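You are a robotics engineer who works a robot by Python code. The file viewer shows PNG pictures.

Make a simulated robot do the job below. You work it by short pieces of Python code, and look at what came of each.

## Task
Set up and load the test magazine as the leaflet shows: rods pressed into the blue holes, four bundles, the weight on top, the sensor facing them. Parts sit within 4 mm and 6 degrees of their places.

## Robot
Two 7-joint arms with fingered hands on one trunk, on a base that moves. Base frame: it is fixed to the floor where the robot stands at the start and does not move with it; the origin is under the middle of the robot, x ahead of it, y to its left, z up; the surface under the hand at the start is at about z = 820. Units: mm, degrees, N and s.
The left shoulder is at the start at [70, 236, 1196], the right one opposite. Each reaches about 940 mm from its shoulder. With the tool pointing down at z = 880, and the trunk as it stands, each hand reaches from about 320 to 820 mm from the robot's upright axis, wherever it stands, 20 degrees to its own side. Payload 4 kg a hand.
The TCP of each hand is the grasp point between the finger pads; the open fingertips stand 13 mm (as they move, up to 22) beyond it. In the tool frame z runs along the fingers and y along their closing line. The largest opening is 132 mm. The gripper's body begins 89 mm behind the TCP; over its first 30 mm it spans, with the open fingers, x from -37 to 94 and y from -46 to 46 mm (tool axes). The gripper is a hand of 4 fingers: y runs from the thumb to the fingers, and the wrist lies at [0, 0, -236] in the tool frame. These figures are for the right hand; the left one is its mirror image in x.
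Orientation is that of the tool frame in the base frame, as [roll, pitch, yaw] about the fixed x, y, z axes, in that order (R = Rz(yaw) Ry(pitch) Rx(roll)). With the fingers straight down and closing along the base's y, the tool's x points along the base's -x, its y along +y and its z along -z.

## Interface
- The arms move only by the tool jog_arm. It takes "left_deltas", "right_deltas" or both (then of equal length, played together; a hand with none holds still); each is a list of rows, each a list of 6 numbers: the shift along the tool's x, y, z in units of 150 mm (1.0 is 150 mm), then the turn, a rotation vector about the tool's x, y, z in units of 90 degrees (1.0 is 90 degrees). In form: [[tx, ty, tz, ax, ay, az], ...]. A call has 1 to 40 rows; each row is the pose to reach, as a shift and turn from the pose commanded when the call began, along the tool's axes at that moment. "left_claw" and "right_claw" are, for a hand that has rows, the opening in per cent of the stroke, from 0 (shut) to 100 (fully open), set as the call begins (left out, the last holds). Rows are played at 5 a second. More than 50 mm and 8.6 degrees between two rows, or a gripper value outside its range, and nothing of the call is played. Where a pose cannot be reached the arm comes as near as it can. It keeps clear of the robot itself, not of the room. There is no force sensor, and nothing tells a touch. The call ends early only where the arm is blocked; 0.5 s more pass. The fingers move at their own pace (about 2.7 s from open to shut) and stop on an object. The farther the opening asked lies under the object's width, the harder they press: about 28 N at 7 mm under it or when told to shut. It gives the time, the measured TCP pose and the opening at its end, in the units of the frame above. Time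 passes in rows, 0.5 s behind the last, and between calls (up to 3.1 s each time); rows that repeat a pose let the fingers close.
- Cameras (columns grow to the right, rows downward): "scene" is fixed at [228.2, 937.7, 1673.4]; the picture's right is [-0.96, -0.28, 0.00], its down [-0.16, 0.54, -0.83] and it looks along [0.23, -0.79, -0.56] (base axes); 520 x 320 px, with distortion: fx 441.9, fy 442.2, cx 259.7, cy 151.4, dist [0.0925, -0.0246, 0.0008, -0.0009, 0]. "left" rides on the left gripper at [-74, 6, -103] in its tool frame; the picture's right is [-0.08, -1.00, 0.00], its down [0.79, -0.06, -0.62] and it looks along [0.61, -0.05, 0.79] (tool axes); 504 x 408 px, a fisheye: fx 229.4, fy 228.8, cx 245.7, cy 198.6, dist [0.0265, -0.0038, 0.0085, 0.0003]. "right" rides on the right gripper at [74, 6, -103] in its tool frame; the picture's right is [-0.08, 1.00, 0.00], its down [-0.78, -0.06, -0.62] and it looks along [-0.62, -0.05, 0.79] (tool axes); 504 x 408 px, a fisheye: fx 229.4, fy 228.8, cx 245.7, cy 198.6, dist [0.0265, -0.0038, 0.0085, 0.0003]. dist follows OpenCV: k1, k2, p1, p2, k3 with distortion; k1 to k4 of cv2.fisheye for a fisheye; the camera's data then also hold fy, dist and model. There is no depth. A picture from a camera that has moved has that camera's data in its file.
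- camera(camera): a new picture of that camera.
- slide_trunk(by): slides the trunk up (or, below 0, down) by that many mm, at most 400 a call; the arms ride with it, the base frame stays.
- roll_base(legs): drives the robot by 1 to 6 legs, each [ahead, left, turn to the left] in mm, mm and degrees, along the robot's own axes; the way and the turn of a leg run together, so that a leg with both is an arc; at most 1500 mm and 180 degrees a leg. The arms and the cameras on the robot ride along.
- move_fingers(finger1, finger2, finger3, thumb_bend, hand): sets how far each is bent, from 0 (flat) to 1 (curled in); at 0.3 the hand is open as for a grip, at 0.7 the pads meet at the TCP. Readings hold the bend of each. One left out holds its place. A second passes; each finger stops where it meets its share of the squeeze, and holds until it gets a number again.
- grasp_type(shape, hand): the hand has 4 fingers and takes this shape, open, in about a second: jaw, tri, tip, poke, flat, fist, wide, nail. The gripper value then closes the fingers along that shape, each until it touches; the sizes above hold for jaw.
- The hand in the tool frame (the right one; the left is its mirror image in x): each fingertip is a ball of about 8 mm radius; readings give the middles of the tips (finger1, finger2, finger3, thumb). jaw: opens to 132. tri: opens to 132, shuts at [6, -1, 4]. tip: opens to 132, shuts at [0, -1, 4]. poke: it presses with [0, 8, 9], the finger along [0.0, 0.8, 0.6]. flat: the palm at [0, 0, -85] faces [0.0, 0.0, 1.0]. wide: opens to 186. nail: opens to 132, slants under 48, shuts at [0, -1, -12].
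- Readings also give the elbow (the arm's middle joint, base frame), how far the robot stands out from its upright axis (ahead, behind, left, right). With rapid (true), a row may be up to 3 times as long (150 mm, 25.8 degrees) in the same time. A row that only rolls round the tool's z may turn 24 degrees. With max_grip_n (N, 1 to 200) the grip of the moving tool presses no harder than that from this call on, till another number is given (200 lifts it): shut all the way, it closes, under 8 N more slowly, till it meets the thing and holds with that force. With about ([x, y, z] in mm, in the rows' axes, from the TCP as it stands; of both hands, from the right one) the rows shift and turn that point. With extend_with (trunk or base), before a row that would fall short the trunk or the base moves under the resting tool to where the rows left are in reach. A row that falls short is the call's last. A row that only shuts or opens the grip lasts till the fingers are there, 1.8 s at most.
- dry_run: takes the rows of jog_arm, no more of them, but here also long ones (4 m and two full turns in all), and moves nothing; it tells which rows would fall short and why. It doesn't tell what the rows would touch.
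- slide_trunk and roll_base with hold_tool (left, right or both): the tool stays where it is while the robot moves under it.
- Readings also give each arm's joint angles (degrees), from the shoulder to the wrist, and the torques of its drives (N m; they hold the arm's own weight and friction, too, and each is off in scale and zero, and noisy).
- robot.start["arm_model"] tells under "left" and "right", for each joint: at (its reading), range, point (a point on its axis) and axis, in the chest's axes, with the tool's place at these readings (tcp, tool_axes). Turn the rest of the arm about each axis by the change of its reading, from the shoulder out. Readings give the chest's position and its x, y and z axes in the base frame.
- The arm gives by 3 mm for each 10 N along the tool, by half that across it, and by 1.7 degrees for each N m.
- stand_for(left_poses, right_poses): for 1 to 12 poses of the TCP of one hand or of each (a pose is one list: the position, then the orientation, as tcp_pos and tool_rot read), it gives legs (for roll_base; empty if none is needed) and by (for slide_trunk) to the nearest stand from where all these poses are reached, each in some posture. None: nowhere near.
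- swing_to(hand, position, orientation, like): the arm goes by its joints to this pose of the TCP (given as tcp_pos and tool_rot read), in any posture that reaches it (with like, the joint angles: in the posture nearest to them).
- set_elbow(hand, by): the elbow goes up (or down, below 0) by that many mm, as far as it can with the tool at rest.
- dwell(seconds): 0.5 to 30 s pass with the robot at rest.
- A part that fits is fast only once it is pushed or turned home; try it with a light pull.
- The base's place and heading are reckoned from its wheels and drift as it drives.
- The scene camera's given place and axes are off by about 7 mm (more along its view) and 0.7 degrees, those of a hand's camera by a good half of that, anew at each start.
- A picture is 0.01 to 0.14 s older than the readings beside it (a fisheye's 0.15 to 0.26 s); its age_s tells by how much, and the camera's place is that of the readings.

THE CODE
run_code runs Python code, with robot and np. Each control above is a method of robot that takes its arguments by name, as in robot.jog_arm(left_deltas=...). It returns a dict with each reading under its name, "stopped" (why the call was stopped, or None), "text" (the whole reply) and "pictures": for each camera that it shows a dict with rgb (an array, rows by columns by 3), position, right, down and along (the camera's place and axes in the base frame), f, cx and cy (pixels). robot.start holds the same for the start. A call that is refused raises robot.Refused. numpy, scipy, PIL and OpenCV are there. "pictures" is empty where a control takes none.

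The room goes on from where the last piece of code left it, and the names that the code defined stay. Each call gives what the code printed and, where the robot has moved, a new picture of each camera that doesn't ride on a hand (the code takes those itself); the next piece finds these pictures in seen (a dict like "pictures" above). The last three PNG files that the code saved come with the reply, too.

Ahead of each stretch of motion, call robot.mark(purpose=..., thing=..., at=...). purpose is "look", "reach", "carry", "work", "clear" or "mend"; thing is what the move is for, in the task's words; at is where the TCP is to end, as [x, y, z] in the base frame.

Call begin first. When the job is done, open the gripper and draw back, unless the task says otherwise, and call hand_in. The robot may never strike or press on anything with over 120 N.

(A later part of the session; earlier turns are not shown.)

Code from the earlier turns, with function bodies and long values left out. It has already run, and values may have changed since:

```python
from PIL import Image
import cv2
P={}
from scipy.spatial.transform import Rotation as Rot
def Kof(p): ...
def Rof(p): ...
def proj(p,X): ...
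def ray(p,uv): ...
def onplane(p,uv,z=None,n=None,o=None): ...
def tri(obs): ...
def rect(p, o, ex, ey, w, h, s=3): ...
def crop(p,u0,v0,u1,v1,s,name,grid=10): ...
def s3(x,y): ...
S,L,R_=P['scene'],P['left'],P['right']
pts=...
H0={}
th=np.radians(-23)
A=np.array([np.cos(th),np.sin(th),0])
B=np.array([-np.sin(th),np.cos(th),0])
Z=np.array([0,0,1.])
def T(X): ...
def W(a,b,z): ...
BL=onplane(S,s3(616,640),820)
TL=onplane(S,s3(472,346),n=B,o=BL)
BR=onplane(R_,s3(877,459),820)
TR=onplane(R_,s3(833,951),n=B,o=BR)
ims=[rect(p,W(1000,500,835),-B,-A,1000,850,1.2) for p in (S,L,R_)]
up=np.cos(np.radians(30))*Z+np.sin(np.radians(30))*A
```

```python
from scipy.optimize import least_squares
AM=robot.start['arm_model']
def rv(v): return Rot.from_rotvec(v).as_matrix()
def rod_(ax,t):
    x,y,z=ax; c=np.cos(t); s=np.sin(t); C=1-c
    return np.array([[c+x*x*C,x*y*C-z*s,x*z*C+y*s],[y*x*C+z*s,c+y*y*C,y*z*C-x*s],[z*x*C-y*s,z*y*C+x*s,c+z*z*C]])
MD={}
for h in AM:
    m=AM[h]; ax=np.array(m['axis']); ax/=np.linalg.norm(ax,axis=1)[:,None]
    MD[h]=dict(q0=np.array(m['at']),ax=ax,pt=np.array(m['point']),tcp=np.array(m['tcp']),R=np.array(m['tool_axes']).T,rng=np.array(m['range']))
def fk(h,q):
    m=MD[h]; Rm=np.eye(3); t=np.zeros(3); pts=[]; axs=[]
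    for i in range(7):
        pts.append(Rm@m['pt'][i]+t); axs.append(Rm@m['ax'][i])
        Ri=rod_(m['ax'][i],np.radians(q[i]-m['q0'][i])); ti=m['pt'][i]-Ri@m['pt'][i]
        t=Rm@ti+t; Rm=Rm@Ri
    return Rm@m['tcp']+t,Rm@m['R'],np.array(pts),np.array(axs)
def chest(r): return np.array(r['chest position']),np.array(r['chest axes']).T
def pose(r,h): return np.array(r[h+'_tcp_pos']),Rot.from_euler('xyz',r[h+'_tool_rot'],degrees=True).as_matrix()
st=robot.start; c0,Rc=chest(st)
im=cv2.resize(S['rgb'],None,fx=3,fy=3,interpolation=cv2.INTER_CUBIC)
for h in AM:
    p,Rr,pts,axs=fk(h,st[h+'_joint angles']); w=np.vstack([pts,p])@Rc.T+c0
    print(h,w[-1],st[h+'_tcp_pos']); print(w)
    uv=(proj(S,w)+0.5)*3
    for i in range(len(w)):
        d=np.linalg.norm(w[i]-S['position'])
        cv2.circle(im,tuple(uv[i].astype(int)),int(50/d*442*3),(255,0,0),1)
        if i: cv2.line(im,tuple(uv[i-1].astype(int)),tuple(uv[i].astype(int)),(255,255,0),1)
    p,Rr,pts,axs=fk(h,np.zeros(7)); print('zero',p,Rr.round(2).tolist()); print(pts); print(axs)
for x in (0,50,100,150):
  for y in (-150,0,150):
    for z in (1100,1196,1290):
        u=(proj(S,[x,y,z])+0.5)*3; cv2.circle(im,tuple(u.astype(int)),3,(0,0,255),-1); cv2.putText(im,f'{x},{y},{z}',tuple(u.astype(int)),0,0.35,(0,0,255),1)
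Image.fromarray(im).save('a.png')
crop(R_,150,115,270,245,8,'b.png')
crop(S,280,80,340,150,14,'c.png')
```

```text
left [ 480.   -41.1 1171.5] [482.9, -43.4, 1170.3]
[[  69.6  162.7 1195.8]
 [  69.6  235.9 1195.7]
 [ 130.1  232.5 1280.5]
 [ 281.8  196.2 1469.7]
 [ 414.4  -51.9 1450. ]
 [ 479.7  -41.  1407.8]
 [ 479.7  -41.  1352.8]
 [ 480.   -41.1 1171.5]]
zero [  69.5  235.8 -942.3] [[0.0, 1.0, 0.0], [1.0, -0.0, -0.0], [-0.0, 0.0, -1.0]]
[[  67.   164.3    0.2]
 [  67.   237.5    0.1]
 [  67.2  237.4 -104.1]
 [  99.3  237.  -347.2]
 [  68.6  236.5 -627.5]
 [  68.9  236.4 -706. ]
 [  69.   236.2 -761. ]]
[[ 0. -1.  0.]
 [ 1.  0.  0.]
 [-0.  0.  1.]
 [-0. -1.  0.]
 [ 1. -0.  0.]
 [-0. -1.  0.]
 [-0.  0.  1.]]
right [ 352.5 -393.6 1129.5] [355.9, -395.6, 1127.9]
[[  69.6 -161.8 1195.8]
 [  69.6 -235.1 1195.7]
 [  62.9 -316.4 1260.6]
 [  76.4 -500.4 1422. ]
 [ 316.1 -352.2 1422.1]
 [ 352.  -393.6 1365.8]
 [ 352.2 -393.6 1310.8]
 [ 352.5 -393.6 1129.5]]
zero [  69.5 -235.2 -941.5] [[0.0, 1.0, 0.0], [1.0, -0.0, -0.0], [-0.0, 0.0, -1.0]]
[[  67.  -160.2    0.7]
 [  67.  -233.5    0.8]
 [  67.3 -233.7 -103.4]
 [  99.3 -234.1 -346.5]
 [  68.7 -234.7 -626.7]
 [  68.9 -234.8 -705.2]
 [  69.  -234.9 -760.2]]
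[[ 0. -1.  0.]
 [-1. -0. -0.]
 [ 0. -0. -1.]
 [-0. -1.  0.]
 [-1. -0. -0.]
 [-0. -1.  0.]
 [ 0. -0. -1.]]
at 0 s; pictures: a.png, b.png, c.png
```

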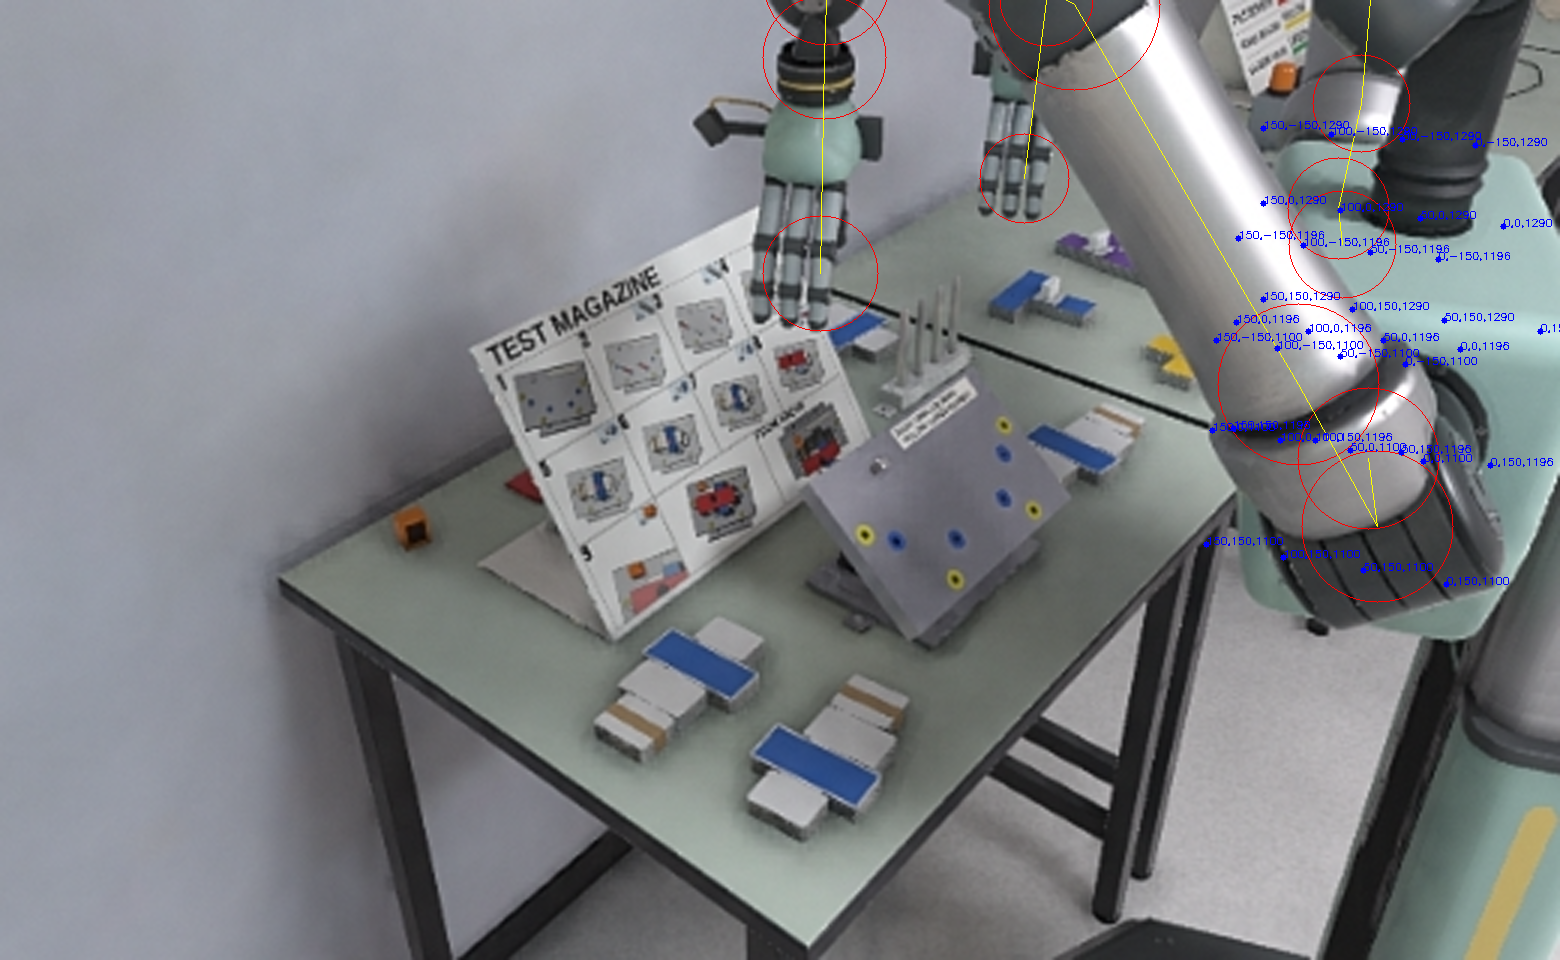

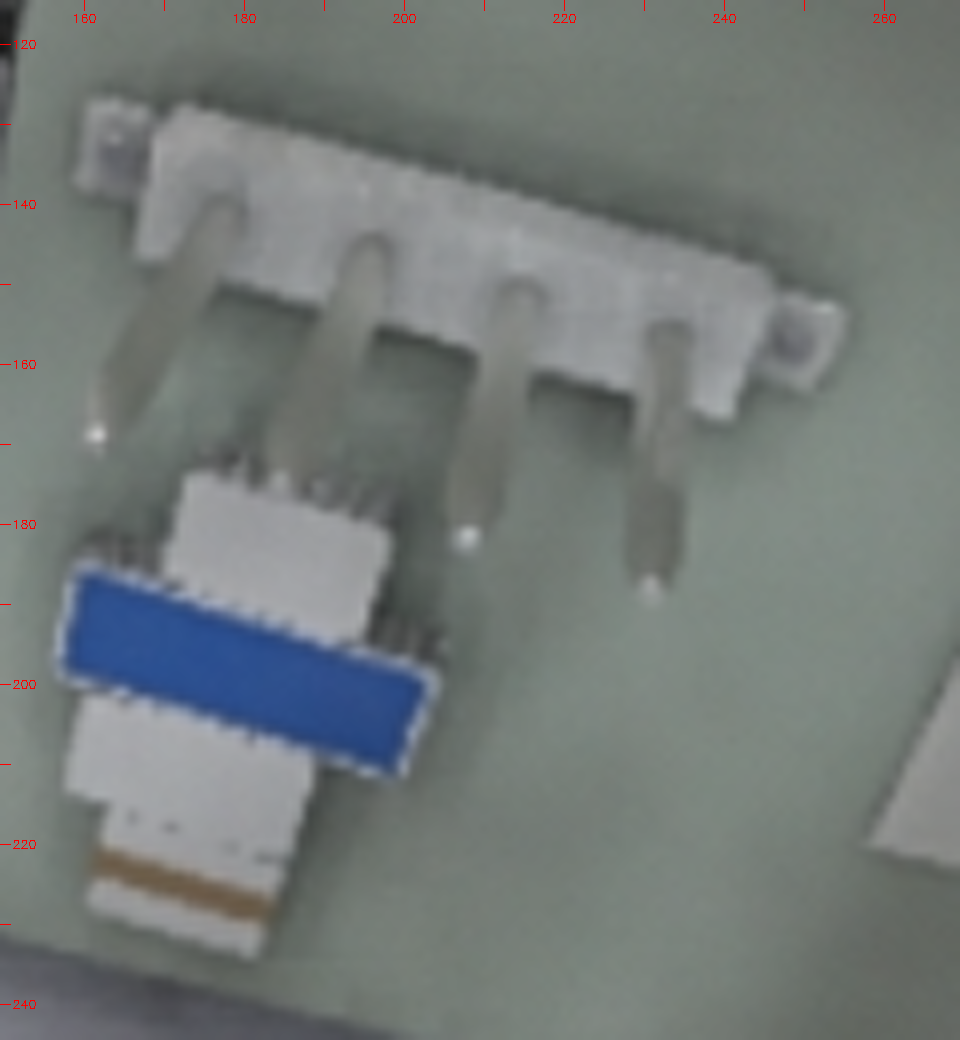

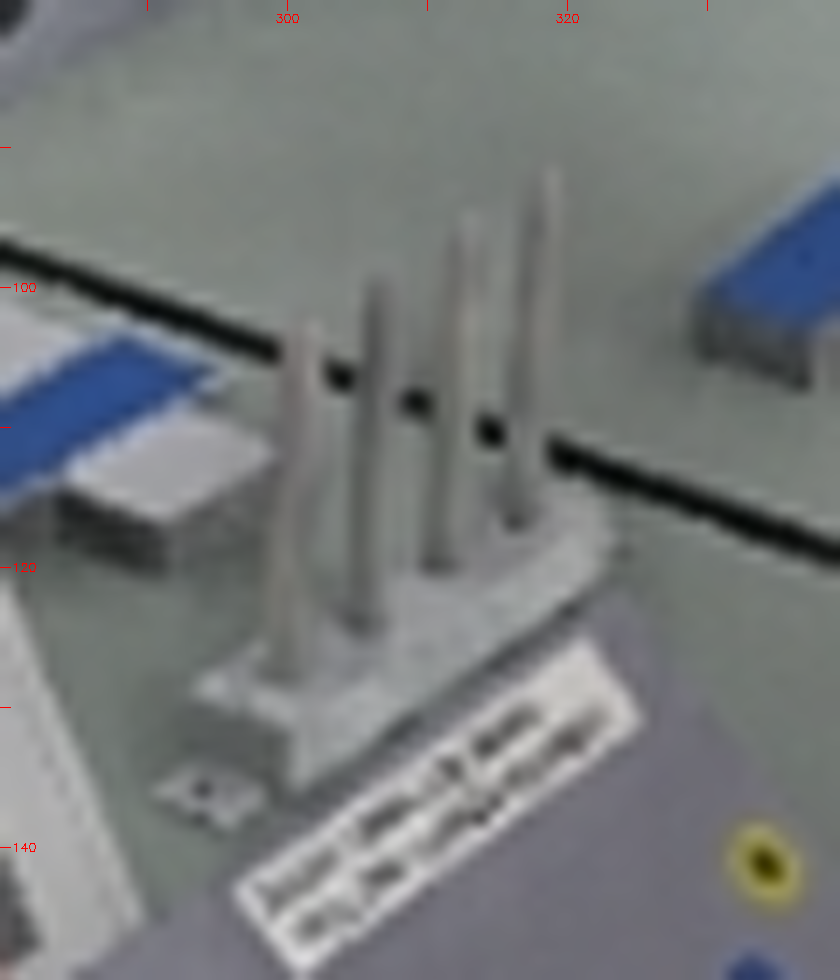

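```python
for a,b in [((161.5,168.5),(318.8,91.5)),((208,181.5),(306.7,99.5)),((230.8,188),(301.2,102.5)),((177,141.5),(316.5,116.3)),((195.7,146.5),(310.8,119.6)),((214.3,152),(305.3,123.8)),((233,157),(299.7,127.5))]:
    X,e=tri([(R_,a),(S,b)]); print(T(X),e)
for h in ('left','right'):
    p,Rr=pose(st,h); c=P[h]
    print(h,Rr.T@(c['position']-p),(Rof(c)@Rr).round(4).tolist())
crop(L,100,10,220,150,8,'a.png')
crop(R_,190,0,320,80,9,'b.png')
crop(S,125,155,190,200,16,'c.png')
```

```text
[ 606.5 -317.7  943.5] [2.6, 2.6]
[ 609.6 -244.   940.1] [3.1, 3.1]
[ 608.2 -207.8  943.3] [2.9, 2.9]
[ 610.  -320.6  837. ] [3.3, 3.3]
[ 610.  -282.9  839.1] [2.4, 2.4]
[ 610.4 -246.2  838.1] [3.3, 3.3]
[ 609.4 -209.2  839.7] [2.9, 2.9]
left [ -75.9    5.  -102.4] [[-0.0764, -0.9971, -0.0006], [0.7854, -0.0598, -0.6161], [0.6143, -0.0476, 0.7876]]
right [  75.5    5.1 -103.1] [[-0.0782, 0.9969, 0.0022], [-0.7846, -0.0602, -0.617], [-0.615, -0.05, 0.7869]]
at 0 s; pictures: a.png, b.png, c.png
```

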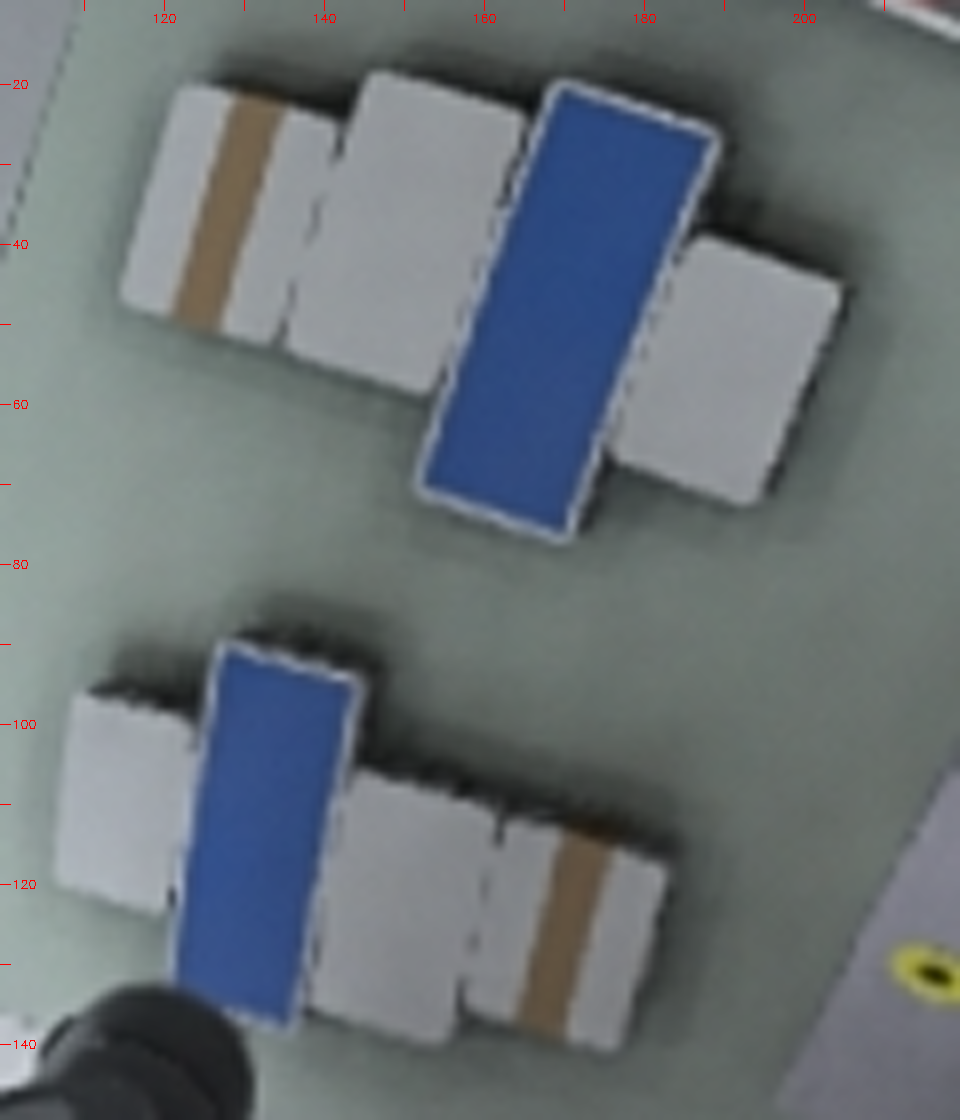

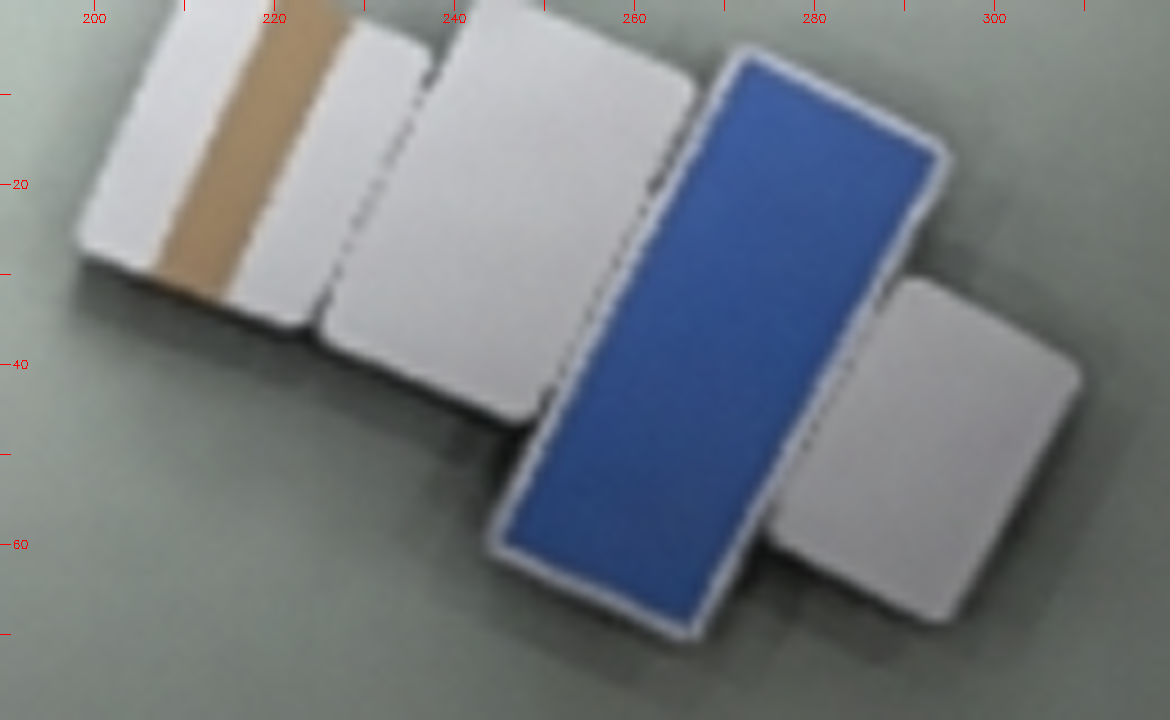

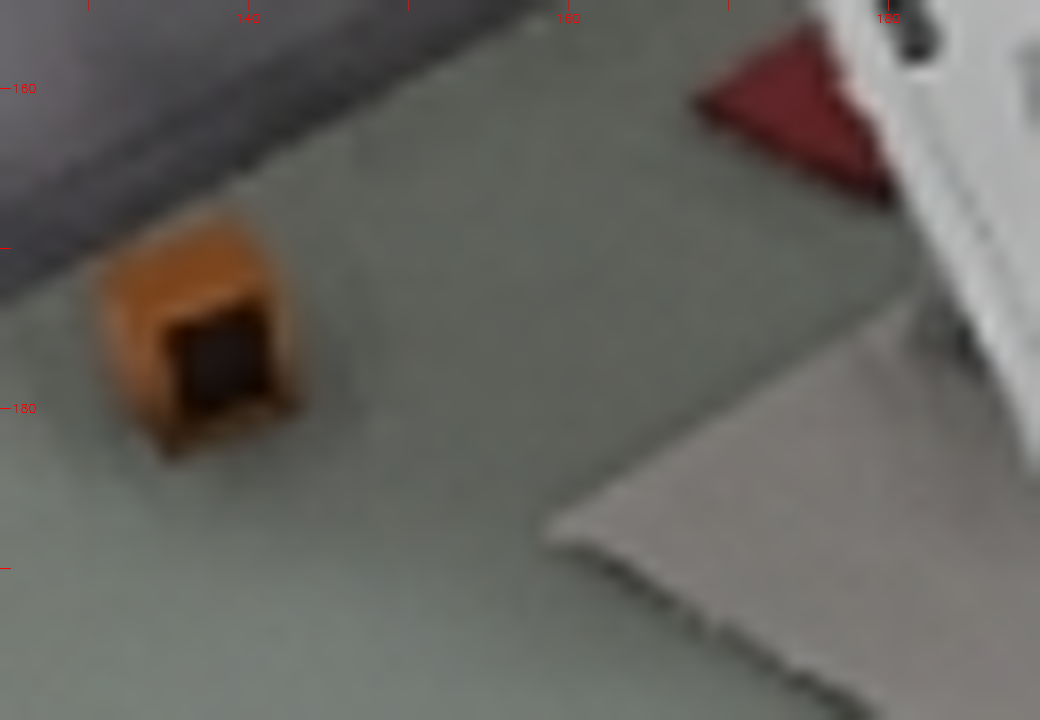

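```python
import time
sl=np.radians(40); N=-np.sin(sl)*A+np.cos(sl)*Z; U=np.cos(sl)*A+np.sin(sl)*Z
def frame(x,z):
    z=np.asarray(z,float); z=z/np.linalg.norm(z); x=np.asarray(x,float); x=x-z*(x@z); x/=np.linalg.norm(x); return np.column_stack([x,np.cross(z,x),z])
def p6(p,Rm): return [float(v) for v in p]+[float(v) for v in Rot.from_matrix(Rm).as_euler('xyz',degrees=True)]
def ik(h,p,Rm,q,it=60,qref=None,wn=0.0):
    q=np.array(q,float); lo,hi=MD[h]['rng'].T
    for k in range(it):
        t,Rr,pts,axs=fk(h,q)
        e=np.r_[p-t,200*Rot.from_matrix(Rm@Rr.T).as_rotvec()]
        err=np.linalg.norm(e)
        if err<0.3 and (wn==0 or k>15): break
        J=np.vstack([np.cross(axs,t-pts).T,200*axs.T])
        if err>120: e=e*120/err
        free=np.ones(7,bool)
        for _ in range(2):
            Jf=J*free; Ji=Jf.T@np.linalg.inv(Jf@Jf.T+100*np.eye(6)); dq=Ji@e
            if wn:
                mid=(lo+hi)/2; half=(hi-lo)/2; g=-((q-mid)/half)**5*wn
                dq+=(np.eye(7)-Ji@Jf)@(g*free)
            qn=q+np.degrees(dq); bad=(qn<lo)|(qn>hi)
            if not (bad&free).any(): break
            free&=~bad
        q=np.clip(qn,lo,hi)
    return q,err
def boxd(P_,lo,hi): return np.linalg.norm(np.maximum(0,np.maximum(lo-P_,P_-hi)),axis=-1)
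def armsamples(h,q):
    t,Rr,pts,axs=fk(h,q); sg=1 if h=='right' else -1
    Ps=[];rs=[]
    for a,b,r,n in [(pts[2],pts[3],58,5),(pts[3],pts[4],52,6),(pts[4],pts[5],48,3),(pts[5],t-110*Rr[:,2],45,4)]:
        for s in np.linspace(0,1,n): Ps.append(a+(b-a)*s); rs.append(r)
    Ps.append(t+Rr@np.array([80*sg,6,-108])); rs.append(22)
    return np.array(Ps),np.array(rs,float)
def selfclear(h,q):
    Ps,rs=armsamples(h,q); Ps=Ps[3:]; rs=rs[3:]
    d=np.minimum.reduce([boxd(Ps,np.array([-130,-150,-140]),np.array([115,150,100])),boxd(Ps,np.array([-60,-90,100]),np.array([130,90,420])),boxd(Ps,np.array([-150,-90,-1000]),np.array([20,90,0]))])
    return (d-rs).min()
rng=np.random.default_rng(0)
def bestik(h,p,Rm,n=8,seeds=None):
    lo,hi=MD[h]['rng'].T; best=None
    for k in range(n):
        q0=np.array([rng.uniform(0,90),rng.uniform(10,100),rng.uniform(-90,60),rng.uniform(40,120),0,rng.uniform(-60,60),rng.uniform(-120,120)])
        q,e=ik(h,p,Rm,q0,it=40,wn=0.3)
        if e<2:
            m=min(np.minimum(q-lo,hi-q).min(),selfclear(h,q)/2)
            if best is None or m>best[0]: best=(m,q)
    return best
def stand(a,b,hd,z): return W(a,b,z),rv(Z*(th+np.radians(hd)))
Rpl=frame(B,-N); Rdn=frame(B,-Z)
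ctr=W(374,43,918)
poses={'right':[('rack1',W(610,-210,965),Rdn),('rack4',W(610,-320,965),Rdn),('bB',H0['bB']+N*125,Rpl),('bA',H0['bA']+N*125,Rpl),('bD',H0['bD']+N*85,Rpl),('B3',W(388,-230,837),frame(-B,-Z)),('B4',W(752,-290,837),frame(A,-Z)),('mag',ctr+N*17,Rpl)],
'left':[('B1',W(468,318,837),Rdn),('B2',W(313,322,837),frame(-B,-Z)),('maghi',ctr+N*135,Rpl),('mag',ctr+N*17,Rpl)]}
print(robot.stand_for(right_poses=[p6(p,Rm) for _,p,Rm in poses['right']],left_poses=[p6(p,Rm) for _,p,Rm in poses['left']]))
t0=time.time()
for s in [(-100,0,23,1196),(-120,0,10,1196),(-100,-50,0,1196),(-100,0,23,1300),(-150,0,23,1196),(-60,-60,23,1330)]:
    c,Rb=stand(*s); out=[]
    for h in poses:
        for n,p,Rm in poses[h]:
            b=bestik(h,Rb.T@(p-c),Rb.T@Rm,n=6); out.append(f"{n}:{'X' if b is None else int(b[0])}")
    print(s,out,round(time.time()-t0))
```

```text
{'stopped': None, 'text': 'legs: None\nby: None', 'legs': None, 'by': None, 'pictures': {}}
(-100, 0, 23, 1196) ['rack1:0', 'rack4:15', 'bB:X', 'bA:X', 'bD:X', 'B3:16', 'B4:X', 'mag:X', 'B1:10', 'B2:14', 'maghi:X', 'mag:10'] 2
(-120, 0, 10, 1196) ['rack1:X', 'rack4:2', 'bB:X', 'bA:X', 'bD:X', 'B3:10', 'B4:X', 'mag:X', 'B1:10', 'B2:13', 'maghi:X', 'mag:7'] 5
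(-100, -50, 0, 1196) ['rack1:4', 'rack4:4', 'bB:X', 'bA:X', 'bD:X', 'B3:16', 'B4:X', 'mag:4', 'B1:7', 'B2:19', 'maghi:X', 'mag:3'] 8
(-100, 0, 23, 1300) ['rack1:6', 'rack4:7', 'bB:X', 'bA:3', 'bD:X', 'B3:18', 'B4:X', 'mag:6', 'B1:17', 'B2:16', 'maghi:5', 'mag:24'] 10
(-150, 0, 23, 1196) ['rack1:2', 'rack4:8', 'bB:X', 'bA:12', 'bD:X', 'B3:25', 'B4:X', 'mag:9', 'B1:9', 'B2:15', 'maghi:X', 'mag:15'] 13
(-60, -60, 23, 1330) ['rack1:8', 'rack4:10', 'bB:X', 'bA:X', 'bD:X', 'B3:18', 'B4:14', 'mag:3', 'B1:17', 'B2:19', 'maghi:3', 'mag:24'] 15
at 0 s; pictures: scene
```

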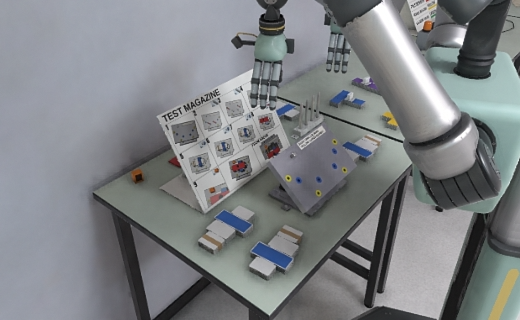

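```python
def bfk(h,Q):
    m=MD[h]; n=len(Q); Rm=np.tile(np.eye(3),(n,1,1)); t=np.zeros((n,3)); pts=np.zeros((n,7,3)); axs=np.zeros((n,7,3))
    for i in range(7):
        a=m['ax'][i]; pts[:,i]=Rm@m['pt'][i]+t; axs[:,i]=Rm@a
        Kx=np.array([[0,-a[2],a[1]],[a[2],0,-a[0]],[-a[1],a[0],0]]); an=np.radians(Q[:,i]-m['q0'][i])[:,None,None]
        Ri=np.eye(3)+np.sin(an)*Kx+(1-np.cos(an))*(Kx@Kx); ti=m['pt'][i]-Ri@m['pt'][i]
        t=np.einsum('nij,nj->ni',Rm,ti)+t; Rm=Rm@Ri
    return Rm@m['tcp']+t,Rm@m['R'],pts,axs
def bik(h,Pt,Rt,Q,it=45,wn=0.25):
    lo,hi=MD[h]['rng'].T; mid=(lo+hi)/2; half=(hi-lo)/2; Q=Q.copy()
    for k in range(it):
        t,Rr,pts,axs=bfk(h,Q)
        e=np.c_[Pt-t,200*Rot.from_matrix(Rt@Rr.transpose(0,2,1)).as_rotvec()]; err=np.linalg.norm(e,axis=1)
        e*=np.minimum(1,150/(err+1e-9))[:,None]
        J=np.concatenate([np.cross(axs,t[:,None]-pts),200*axs],2).transpose(0,2,1)
        g0=np.einsum('nij,ni->nj',J,e)
        free=~(((Q<=lo+1e-6)&(g0<0))|((Q>=hi-1e-6)&(g0>0)))
        Jf=J*free[:,None,:]
        g=-((Q-mid)/half)**5*(wn if k<it-6 else 0)*free
        y=np.linalg.solve(Jf@Jf.transpose(0,2,1)+100*np.eye(6),(e-np.einsum('nij,nj->ni',Jf,g))[...,None])[...,0]
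        Q=np.clip(Q+np.degrees(np.einsum('nij,ni->nj',Jf,y)+g),lo,hi)
    return Q,err
def bsamples(h,Q):
    t,Rr,pts,axs=bfk(h,Q); sg=1 if h=='right' else -1; Ps=[];rs=[]
    for a,b,r,n in [(pts[:,2],pts[:,3],58,5),(pts[:,3],pts[:,4],52,6),(pts[:,4],pts[:,5],48,3),(pts[:,5],t-110*Rr[:,:,2],45,4)]:
        for s in np.linspace(0,1,n): Ps.append(a+(b-a)*s); rs.append(r)
    Ps.append(t+Rr@np.array([80*sg,6,-108])); rs.append(22)
    return np.stack(Ps,1),np.array(rs,float)
def bself(h,Q):
    Ps,rs=bsamples(h,Q); Ps=Ps[:,3:]; rs=rs[3:]
    d=np.minimum.reduce([boxd(Ps,np.array([-130,-150,-140]),np.array([115,150,100])),boxd(Ps,np.array([-60,-90,100]),np.array([130,90,420])),boxd(Ps,np.array([-150,-90,-1000]),np.array([20,90,0]))])
    return (d-rs).min(1)
def seeds(h,n):
    return np.c_[rng.uniform(-50,150,n),rng.uniform(0,130,n),rng.uniform(-120,100,n),rng.uniform(50,130,n),rng.uniform(-60,60,n),rng.uniform(-90,90,n),rng.uniform(-150,150,n)]
def margins(h,Pl,Rl,ns=14):
    n=len(Pl); Pt=np.repeat(Pl,ns,0); Rt=np.repeat(Rl,ns,0)
    Q,e=bik(h,Pt,Rt,seeds(h,n*ns)); lo,hi=MD[h]['rng'].T
    m=np.minimum(np.minimum(Q-lo,hi-Q).min(1),bself(h,Q)/2); m[e>2]=-99
    m=m.reshape(n,ns); j=m.argmax(1); return m.max(1),Q.reshape(n,ns,7)[np.arange(n),j]
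import itertools
cands=list(itertools.product([-260,-180,-100],[-220,-100,20],[0,23,45],[1080,1200,1320]))
t0=time.time(); res={}
for h in poses:
    Pl=[];Rl=[]
    for s in cands:
        c,Rb=stand(*s)
        for n,p,Rm in poses[h]: Pl.append(Rb.T@(p-c)); Rl.append(Rb.T@Rm)
    m,Q=margins(h,np.array(Pl),np.array(Rl)); res[h]=m.reshape(len(cands),-1)
print(time.time()-t0,[n for h in poses for n,_,_ in poses[h]])
sc=res['right'][:,:5].min(1)
for i in np.argsort(-sc)[:25]: print(cands[i],res['right'][i].astype(int),res['left'][i].astype(int))
```

```text
13.359933376312256 ['rack1', 'rack4', 'bB', 'bA', 'bD', 'B3', 'B4', 'mag', 'B1', 'B2', 'maghi', 'mag']
(-180, -220, 45, 1200) [ 14  19   9   8   8  22 -99   8] [-99   5  21  18]
(-180, -220, 45, 1320) [ 13   9   7   6   7  14 -99   8] [-99 -99  24  27]
(-260, -100, 45, 1320) [ 18  21   6   7   7  22 -99  18] [-99 -99  12   4]
(-100, -220, 45, 1080) [15 13  8  8  6  3 16  9] [-99  11  17  19]
(-180, -100, 23, 1320) [ 10  11   6   5   9  16 -99  14] [-99  15  18  33]
(-260, -220, 45, 1080) [  4   7   8   9   4  19 -99   8] [-99 -99  19  14]
(-180, -100, 23, 1200) [ 10   2  11   8   7  11 -99  12] [-99  13   0  19]
(-260, -100, 45, 1080) [  8  15   5   6   2  25 -99   3] [-99 -99  11   1]
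(-180, -220, 23, 1320) [ 21  13   1   6   3  16 -99  16] [-99  21  17  34]
(-180, -220, 45, 1080) [  1  14   9   8   5  19 -99   8] [-99   4  19  19]
(-180, 20, 23, 1320) [ 10  10   8  10   0  16 -99  18] [-99  16  15  22]
(-260, -220, 45, 1320) [ 21  17   0   3   6  17 -99  15] [-99 -99  23  15]
(-260, -100, 45, 1200) [  9   9   7   8   0  28 -99   4] [-99 -99  11   3]
(-100, -100, 23, 1080) [ 0 10 10  8  0 12 11 12] [  7  10   3 -99]
(-260, -220, 23, 1080) [-99 -99   5 -99  14   9 -99  10] [-99   3  15  18]
(-260, -220, 23, 1200) [-99 -99   4   4  14  12 -99  11] [-99  19  17  23]
(-260, -100, 23, 1320) [-99 -99   5  11  13  15 -99  22] [-99  16  22  31]
(-260, -100, 23, 1200) [-99 -99 -99  13  11  10 -99   7] [-99  11   7  13]
(-260, 20, 0, 1080) [-99 -99  12   8 -99   8 -99   3] [0 7 3 1]
(-260, 20, 0, 1200) [-99 -99  16   9   6  11 -99  16] [ 22  11 -99  16]
(-260, 20, 0, 1320) [-99 -99  14  14  23  19 -99  33] [13 15 13 34]
(-260, 20, 23, 1080) [-99 -99   9  12   5  18 -99 -99] [-99  12   0   9]
(-260, 20, 23, 1200) [-99 -99  11  13   3  19 -99  12] [-99  11   8  10]
(-260, 20, 23, 1320) [-99 -99   6  11  11  20 -99  25] [-99  17  16  15]
(-260, -220, 45, 1200) [ 10   5   9   9 -99  22 -99   8] [-99 -99  22  15]
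at 0 s; pictures: none, as the robot has not moved
```

```python
pl2=[('rack1',W(610,-210,965),Rdn),('rack4',W(610,-320,965),Rdn),('bB',H0['bB']+N*125,Rpl),('bC',H0['bC']+N*125,Rpl),('bA',H0['bA']+N*125,Rpl),('bD',H0['bD']+N*125,Rpl),('maghi',ctr+N*135,Rpl),('mag',ctr+N*17,Rpl),('B3',W(388,-230,837),frame(-B,-Z)),('B4',W(752,-290,837),frame(A,-Z))]
def search(h,cands,pl,ns=12,k=None,top=12,showq=2):
    Pl=[];Rl=[]
    for s in cands:
        c,Rb=stand(*s)
        for n,p,Rm in pl: Pl.append(Rb.T@(p-c)); Rl.append(Rb.T@Rm)
    m,Q=margins(h,np.array(Pl),np.array(Rl),ns); m=m.reshape(len(cands),-1); Q=Q.reshape(len(cands),-1,7)
    sc=m[:,:k].min(1)+0.2*m[:,:k].mean(1)
    for j,i in enumerate(np.argsort(-sc)[:top]):
        print(cands[i],m[i].astype(int))
        if j<showq: print(Q[i].astype(int))
    return m,Q
t0=time.time()
_=search('right',list(itertools.product([-200,-140,-80],[-150,-50,50,150],[0,15,30],[1200,1330,1440])),pl2,k=8)
_=search('left',list(itertools.product([-200,-140,-80],[-500,-400,-300,-200],[-20,0,20],[1200,1330,1440])),pl2,k=8)
print(time.time()-t0)
```

```text
(-200, -50, 30, 1440) [ 28  29  12  16  11  11  11  31  32 -99]
[[  48   18   18   35   35  -86  -31]
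 [  47   27   25   33   28  -85  -34]
 [  35   33  -81  117    7 -102   98]
 [  36   47  -88  127    8  -98  103]
 [  34   23  -70  108    1 -103   93]
 [  39   55  -92  132   24  -95   90]
 [  30   38  -72  123    4 -103   94]
 [  25   32  -73  101   52  -82   49]
 [  52   62  -92   82  -51  -11  -43]
 [  58   33 -147    2    9   52  -94]]
(-200, -150, 30, 1440) [ 26  26  12  12  13  13   9  29  24 -99]
[[  48   16   13   37   -9  -88   17]
 [  53   18   20   28   46  -81  -43]
 [  35   16  -74  101   -2 -102  100]
 [  33   30  -78  114    2 -102  100]
 [  38    7  -66   89  -12 -101  101]
 [  23   35  -61  120  -11 -101  101]
 [  36   22  -73  108    5 -105   91]
 [  33   21  -73   89   22  -85   75]
 [  51   51  -85   78  -59  -17  -38]
 [  33   10   19   55  -23 -102   95]]
(-140, -50, 15, 1440) [ 28  28  10  12  11  14   9  28  23 -99]
(-140, -150, 15, 1440) [ 28  30  12  10  14  10   9  28  24 -99]
(-80, -50, 0, 1440) [ 21  30  10  11  11  13   8  28  22 -99]
(-80, 50, 0, 1440) [ 29  30  12  12  10   8  11  31  23 -99]
(-140, 50, 15, 1440) [ 25  26  13  10  11   6  12  34  25 -99]
(-200, -150, 30, 1330) [ 13   7   8   8   7   9   9  15  23 -99]
(-200, 50, 30, 1440) [ 25  13  14   9  13   6   9  30  34 -99]
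(-140, -50, 30, 1440) [ 14  12   5   8   5   7   4  24  29 -99]
(-80, 150, 0, 1440) [ 24  13  11   6  14   3   5  28  24 -99]
(-140, -150, 30, 1440) [ 17  14   6   5   8   6   3  22  28 -99]
(-140, -500, -20, 1440) [ 25  21  32  26  21  20  32  49  30 -99]
[[  48   16   17   37   58  -86  -61]
 [  42   15   19   47  -45  -93   41]
 [  -2  105 -101  103   51   -8  105]
 [ -13  106  -88  117   53  -19   96]
 [ 139   72  103   89   62   -8  122]
 [ 140   66  113  123   58  -27  100]
 [  -8  111  -93  111   49  -11  104]
 [ -10   97  -76   94   33  -11  108]
 [  46   64  -85   87  -53  -15  -52]
 [  61   20   -7    2  -10  -71  -62]]
(-80, -500, 0, 1440) [ 27  25  33  23  38  16  25  43  23 -99]
[[ 50   8   4  37 -44 -87  35]
 [ 56   2  -9  27 -56 -78  58]
 [ -2 105 -73 110  26  -7  91]
 [-38  21  47 120 -60 -28  48]
 [ -7 108 -65 101  23   1  98]
 [-37  24  41 127 -60 -33  57]
 [ -3 110 -67 118  22 -11  93]
 [ 35  88 -92 100   7 -11  88]
 [  6   0  -6  83  58 -91 127]
 [ 58  11 147   2  36  64 125]]
(-200, -500, -20, 1330) [ 20  14  22  17  20  14  20  34  18 -99]
(-140, -500, 0, 1330) [ 21  20  26  15  36  11  23  37  16 -99]
(-80, -500, -20, 1440) [ 14  11  18  22  19  17  28  40  34 -99]
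(-140, -400, -20, 1440) [ 21  23  24  14  32   8  18  35  25 -99]
(-80, -400, 0, 1440) [ 22  16  20  11  26   6  14  32  22 -99]
(-140, -500, -20, 1330) [  6   6  23  13  23   8  16  22  19 -99]
(-140, -500, 0, 1200) [ 12   5  21   7  29   5  18  29  11 -99]
(-80, -400, -20, 1440) [ 13  12  20  11  28   4  14  31  27 -99]
(-80, -500, -20, 1330) [  4  11  19  11  23   4  18  30  21 -99]
(-80, -500, 0, 1330) [  7   7  23   8  26   4  17  30  16 -99]
21.062352657318115
at 0 s; pictures: none, as the robot has not moved
```

```python
cs=list(itertools.product([-70,-90,-110],[-20,20,60],[0],[1410,1440]))
_=search('right',cs,pl2,k=9,ns=20,top=18)
_=search('left',cs,poses['left'],ns=20,top=18)
```

```text
(-110, 20, 0, 1440) [ 25  21  14  17  13  13  13  33  21 -99]
[[  55    2   -1   27  -22  -83   20]
 [  57    6    5   23    6  -81  -15]
 [  39   16  -95  116   -9 -100  104]
 [  34   29  -85  126  -32  -96  118]
 [  39    6  -91  107   -1 -101   93]
 [  26   35  -71  130  -37  -93  112]
 [  49   20 -105  122   20 -101   84]
 [  38   20  -95  102   22  -81   73]
 [  56   37  -90   75  -62  -19  -56]
 [  63   -2  -30   13   84 -115    7]]
(-110, -20, 0, 1440) [ 21  27  13  16  13  17  12  31  21 -99]
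[[  57    0   -4   23  -25  -80   27]
 [  54    4    3   29    1  -84   -7]
 [  39    9  -96  110   -5 -101  101]
 [  44   23 -102  122    0  -98  101]
 [  38    0  -90  101   -5 -101   95]
 [  26   28  -72  126  -36  -97  111]
 [  40   15  -92  117   -1 -102   94]
 [  42   13  -91   97  -18  -83  109]
 [  59   33  -94   75  -62  -19  -50]
 [ -66  147   10   83    3   11 -130]]
(-90, 20, 0, 1440) [ 26  25  12  15  11  11  11  31  22 -99]
(-90, -20, 0, 1440) [ 23  26  11  14  11  15  10  30  23 -99]
(-70, 20, 0, 1440) [ 21  23  10  14   9   9   9  28  23 -99]
(-110, 20, 0, 1410) [ 23  27  10  14   9   9  10  29  21 -99]
(-90, 60, 0, 1440) [ 28  23  13  12  11   8  14  32  25 -99]
(-110, -20, 0, 1410) [ 24  24  10  12  10  13   8  27  21 -99]
(-110, 60, 0, 1440) [ 27   8  16  14  14  10  16  36  22 -99]
(-70, -20, 0, 1440) [ 22  26   9  11   9  13   8  27  22 -99]
(-90, 20, 0, 1410) [ 22  25   8  11   7   7   8  27  22 -99]
(-70, 60, 0, 1440) [ 27  29  11  11   9   6  11  30  23 -99]
(-110, 60, 0, 1410) [ 26  24  12  10  10   6  12  31  21 -99]
(-90, -20, 0, 1410) [ 23  23   7  10   8  11   6  25  20 -99]
(-70, 20, 0, 1410) [ 16  17   6  10   5   5   5  25  20 -99]
(-90, 60, 0, 1410) [ 27  26  10   8   8   3   9  29  22 -99]
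(-70, -20, 0, 1410) [ 16  20   5   8   5   9   4  23  21 -99]
(-70, 60, 0, 1410) [ 15  26   7   6   6   2   8  27  23 -99]
(-110, 20, 0, 1440) [31 26 16 36]
[[ 27  11   2  54 -52 -78  45]
 [ 55  50 -95  91 -57 -22 -54]
 [ 32  28 -80 127 -22 -98 103]
 [ 34  25 -94 105  38 -78  55]]
(-90, 20, 0, 1440) [27 25 14 33]
[[  18    4    8   67  -25  -86   15]
 [  49   52  -89   95  -58  -25  -55]
 [  48   28 -104  129    7 -100   95]
 [  37   24 -101  107   50  -80   50]]
(-110, 60, 0, 1440) [31 24 14 33]
(-110, -20, 0, 1440) [32 27 12 34]
(-110, 20, 0, 1410) [25 23 12 31]
(-70, 20, 0, 1440) [29 27 12 30]
(-90, 60, 0, 1440) [27 25 11 31]
(-90, -20, 0, 1440) [27 25 10 32]
(-110, 60, 0, 1410) [27 19 10 29]
(-90, 20, 0, 1410) [18 21 10 29]
(-70, -20, 0, 1440) [30 29  9 29]
(-70, 60, 0, 1440) [28 24  9 28]
(-110, -20, 0, 1410) [24 24  8 30]
(-70, 20, 0, 1410) [21 23  8 27]
(-90, 60, 0, 1410) [23 22  8 27]
(-90, -20, 0, 1410) [24 24  6 27]
(-70, 60, 0, 1410) [21 21  5 25]
(-70, -20, 0, 1410) [22 25  5 24]
at 0 s; pictures: none, as the robot has not moved
```

```python
def leg(dxy,hd_now,dth):
    d=rv(-Z*np.radians(hd_now))[:2,:2]@np.asarray(dxy)[:2]; t=np.radians(dth)
    V=np.eye(2) if abs(t)<1e-6 else np.array([[np.sin(t)/t,-(1-np.cos(t))/t],[(1-np.cos(t))/t,np.sin(t)/t]])
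    v=np.linalg.solve(V,d); return [float(v[0]),float(v[1]),float(dth)]
def show(r,hs=('left','right')):
    print('stopped',r['stopped'],'clock',r['clock'],'base',r['robot x, y, heading'],'chest',r['chest position'])
    for h in hs:
        p,Rm=pose(r,h); print(h,'T',T(p),'rot',r[h+'_tool_rot'],'gap',r[h+'_finger_gap'],'q',r[h+'_joint angles'])
robot.mark(purpose='reach',thing='rod',at=[float(v) for v in W(610,-210,990)])
r=robot.slide_trunk(by=240); show(r)
lg=leg(W(-80,0,0),0,-23); print(lg)
r=robot.roll_base(legs=[lg]); show(r); print(r['text'])
PIC=[]
def snap(c,save=None,s=3):
    r=robot.camera(camera=c); p=r['pictures'][c]; p['cam']=c; p['r']={k:v for k,v in r.items() if k!='pictures'}; p['stand']=STAND; PIC.append(p)
    if save: Image.fromarray(cv2.resize(p['rgb'],None,fx=s,fy=s,interpolation=cv2.INTER_CUBIC)).save(save)
    return p
for c in P: P[c]['cam']=c; P[c]['stand']=0; P[c]['r']=st
STAND=1
L1=snap('left','a.png',2); R1=snap('right','b.png',2)
print(L1['r'].keys())
```

```text
stopped None clock 3.4 base [0.6, -2.1, 0.0] chest [4.6, -2.7, 1435.1]
left T [ 463.   147.7 1408.7] rot [179.9, -0.1, -180.0] gap 131.9 q [144.6, -2.0, -116.1, 82.1, -72.0, 57.7, -99.6]
right T [ 483.6 -225.3 1365.8] rot [179.8, -0.1, 180.0] gap 132.1 q [5.9, 128.7, 17.1, 124.1, -83.7, 44.3, 40.6]
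[-78.9228195691624, 16.05702911834784, -23.0]
stopped None clock 5.2 base [-75.0, 30.8, -23.2] chest [-68.4, 27.9, 1435.6]
left T [ 406.1  -41.6 1409.4] rot [179.8, -0.2, 157.1] gap 131.9 q [144.6, -2.0, -116.2, 82.1, -72.0, 57.7, -99.7]
right T [ 280.  -396.2 1366.1] rot [179.8, -0.2, 157.1] gap 132.1 q [5.8, 128.8, 17.1, 123.9, -83.6, 44.3, 40.6]
clock: 5.2
left_tcp_pos: [357.6, -197.0, 1409.4]
left_tool_rot: [179.8, -0.2, 157.1]
left_finger_gap: 131.9
left_shape: jaw
left_bend: [0.3, 0.3, 0.3, 0.3]
left_fingertips: [[-23.0, 74.2, 5.4], [0.5, 74.3, 4.9], [23.6, 74.0, 4.7], [0.0, -76.0, 3.7]]
left_joint angles: [144.6, -2.0, -116.2, 82.1, -72.0, 57.7, -99.7]
left_joint torques: [17.04, 8.72, 3.4, -7.41, -0.2, 0.02, 0.1]
left_elbow: [261.1, 101.4, 1707.9]
right_tcp_pos: [102.9, -474.1, 1366.1]
right_tool_rot: [179.8, -0.2, 157.1]
right_finger_gap: 132.1
right_shape: jaw
right_bend: [0.3, 0.3, 0.3, 0.3]
right_fingertips: [[23.0, 74.3, 4.5], [0.3, 73.9, 5.1], [-22.9, 73.9, 5.1], [-0.7, -74.8, 3.8]]
right_joint angles: [5.8, 128.8, 17.1, 123.9, -83.6, 44.3, 40.6]
right_joint torques: [7.71, 11.1, 5.51, -4.61, -0.04, 0.18, 0.02]
right_elbow: [-198.0, -462.5, 1661.2]
trunk travel left (down, up): [-914.0, 26.0]
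robot x, y, heading: [-75.0, 30.8, -23.2]
stands out: [587.0, 288.0, 299.0, 588.0]
chest position: [-68.4, 27.9, 1435.6]
chest axes: [[0.9208, -0.39, -0.0042], [0.39, 0.9208, 0.0014], [0.0033, -0.003, 1.0]]
dict_keys(['stopped', 'text', 'taken'])
at 5 s; pictures: scene, a.png, b.png
```

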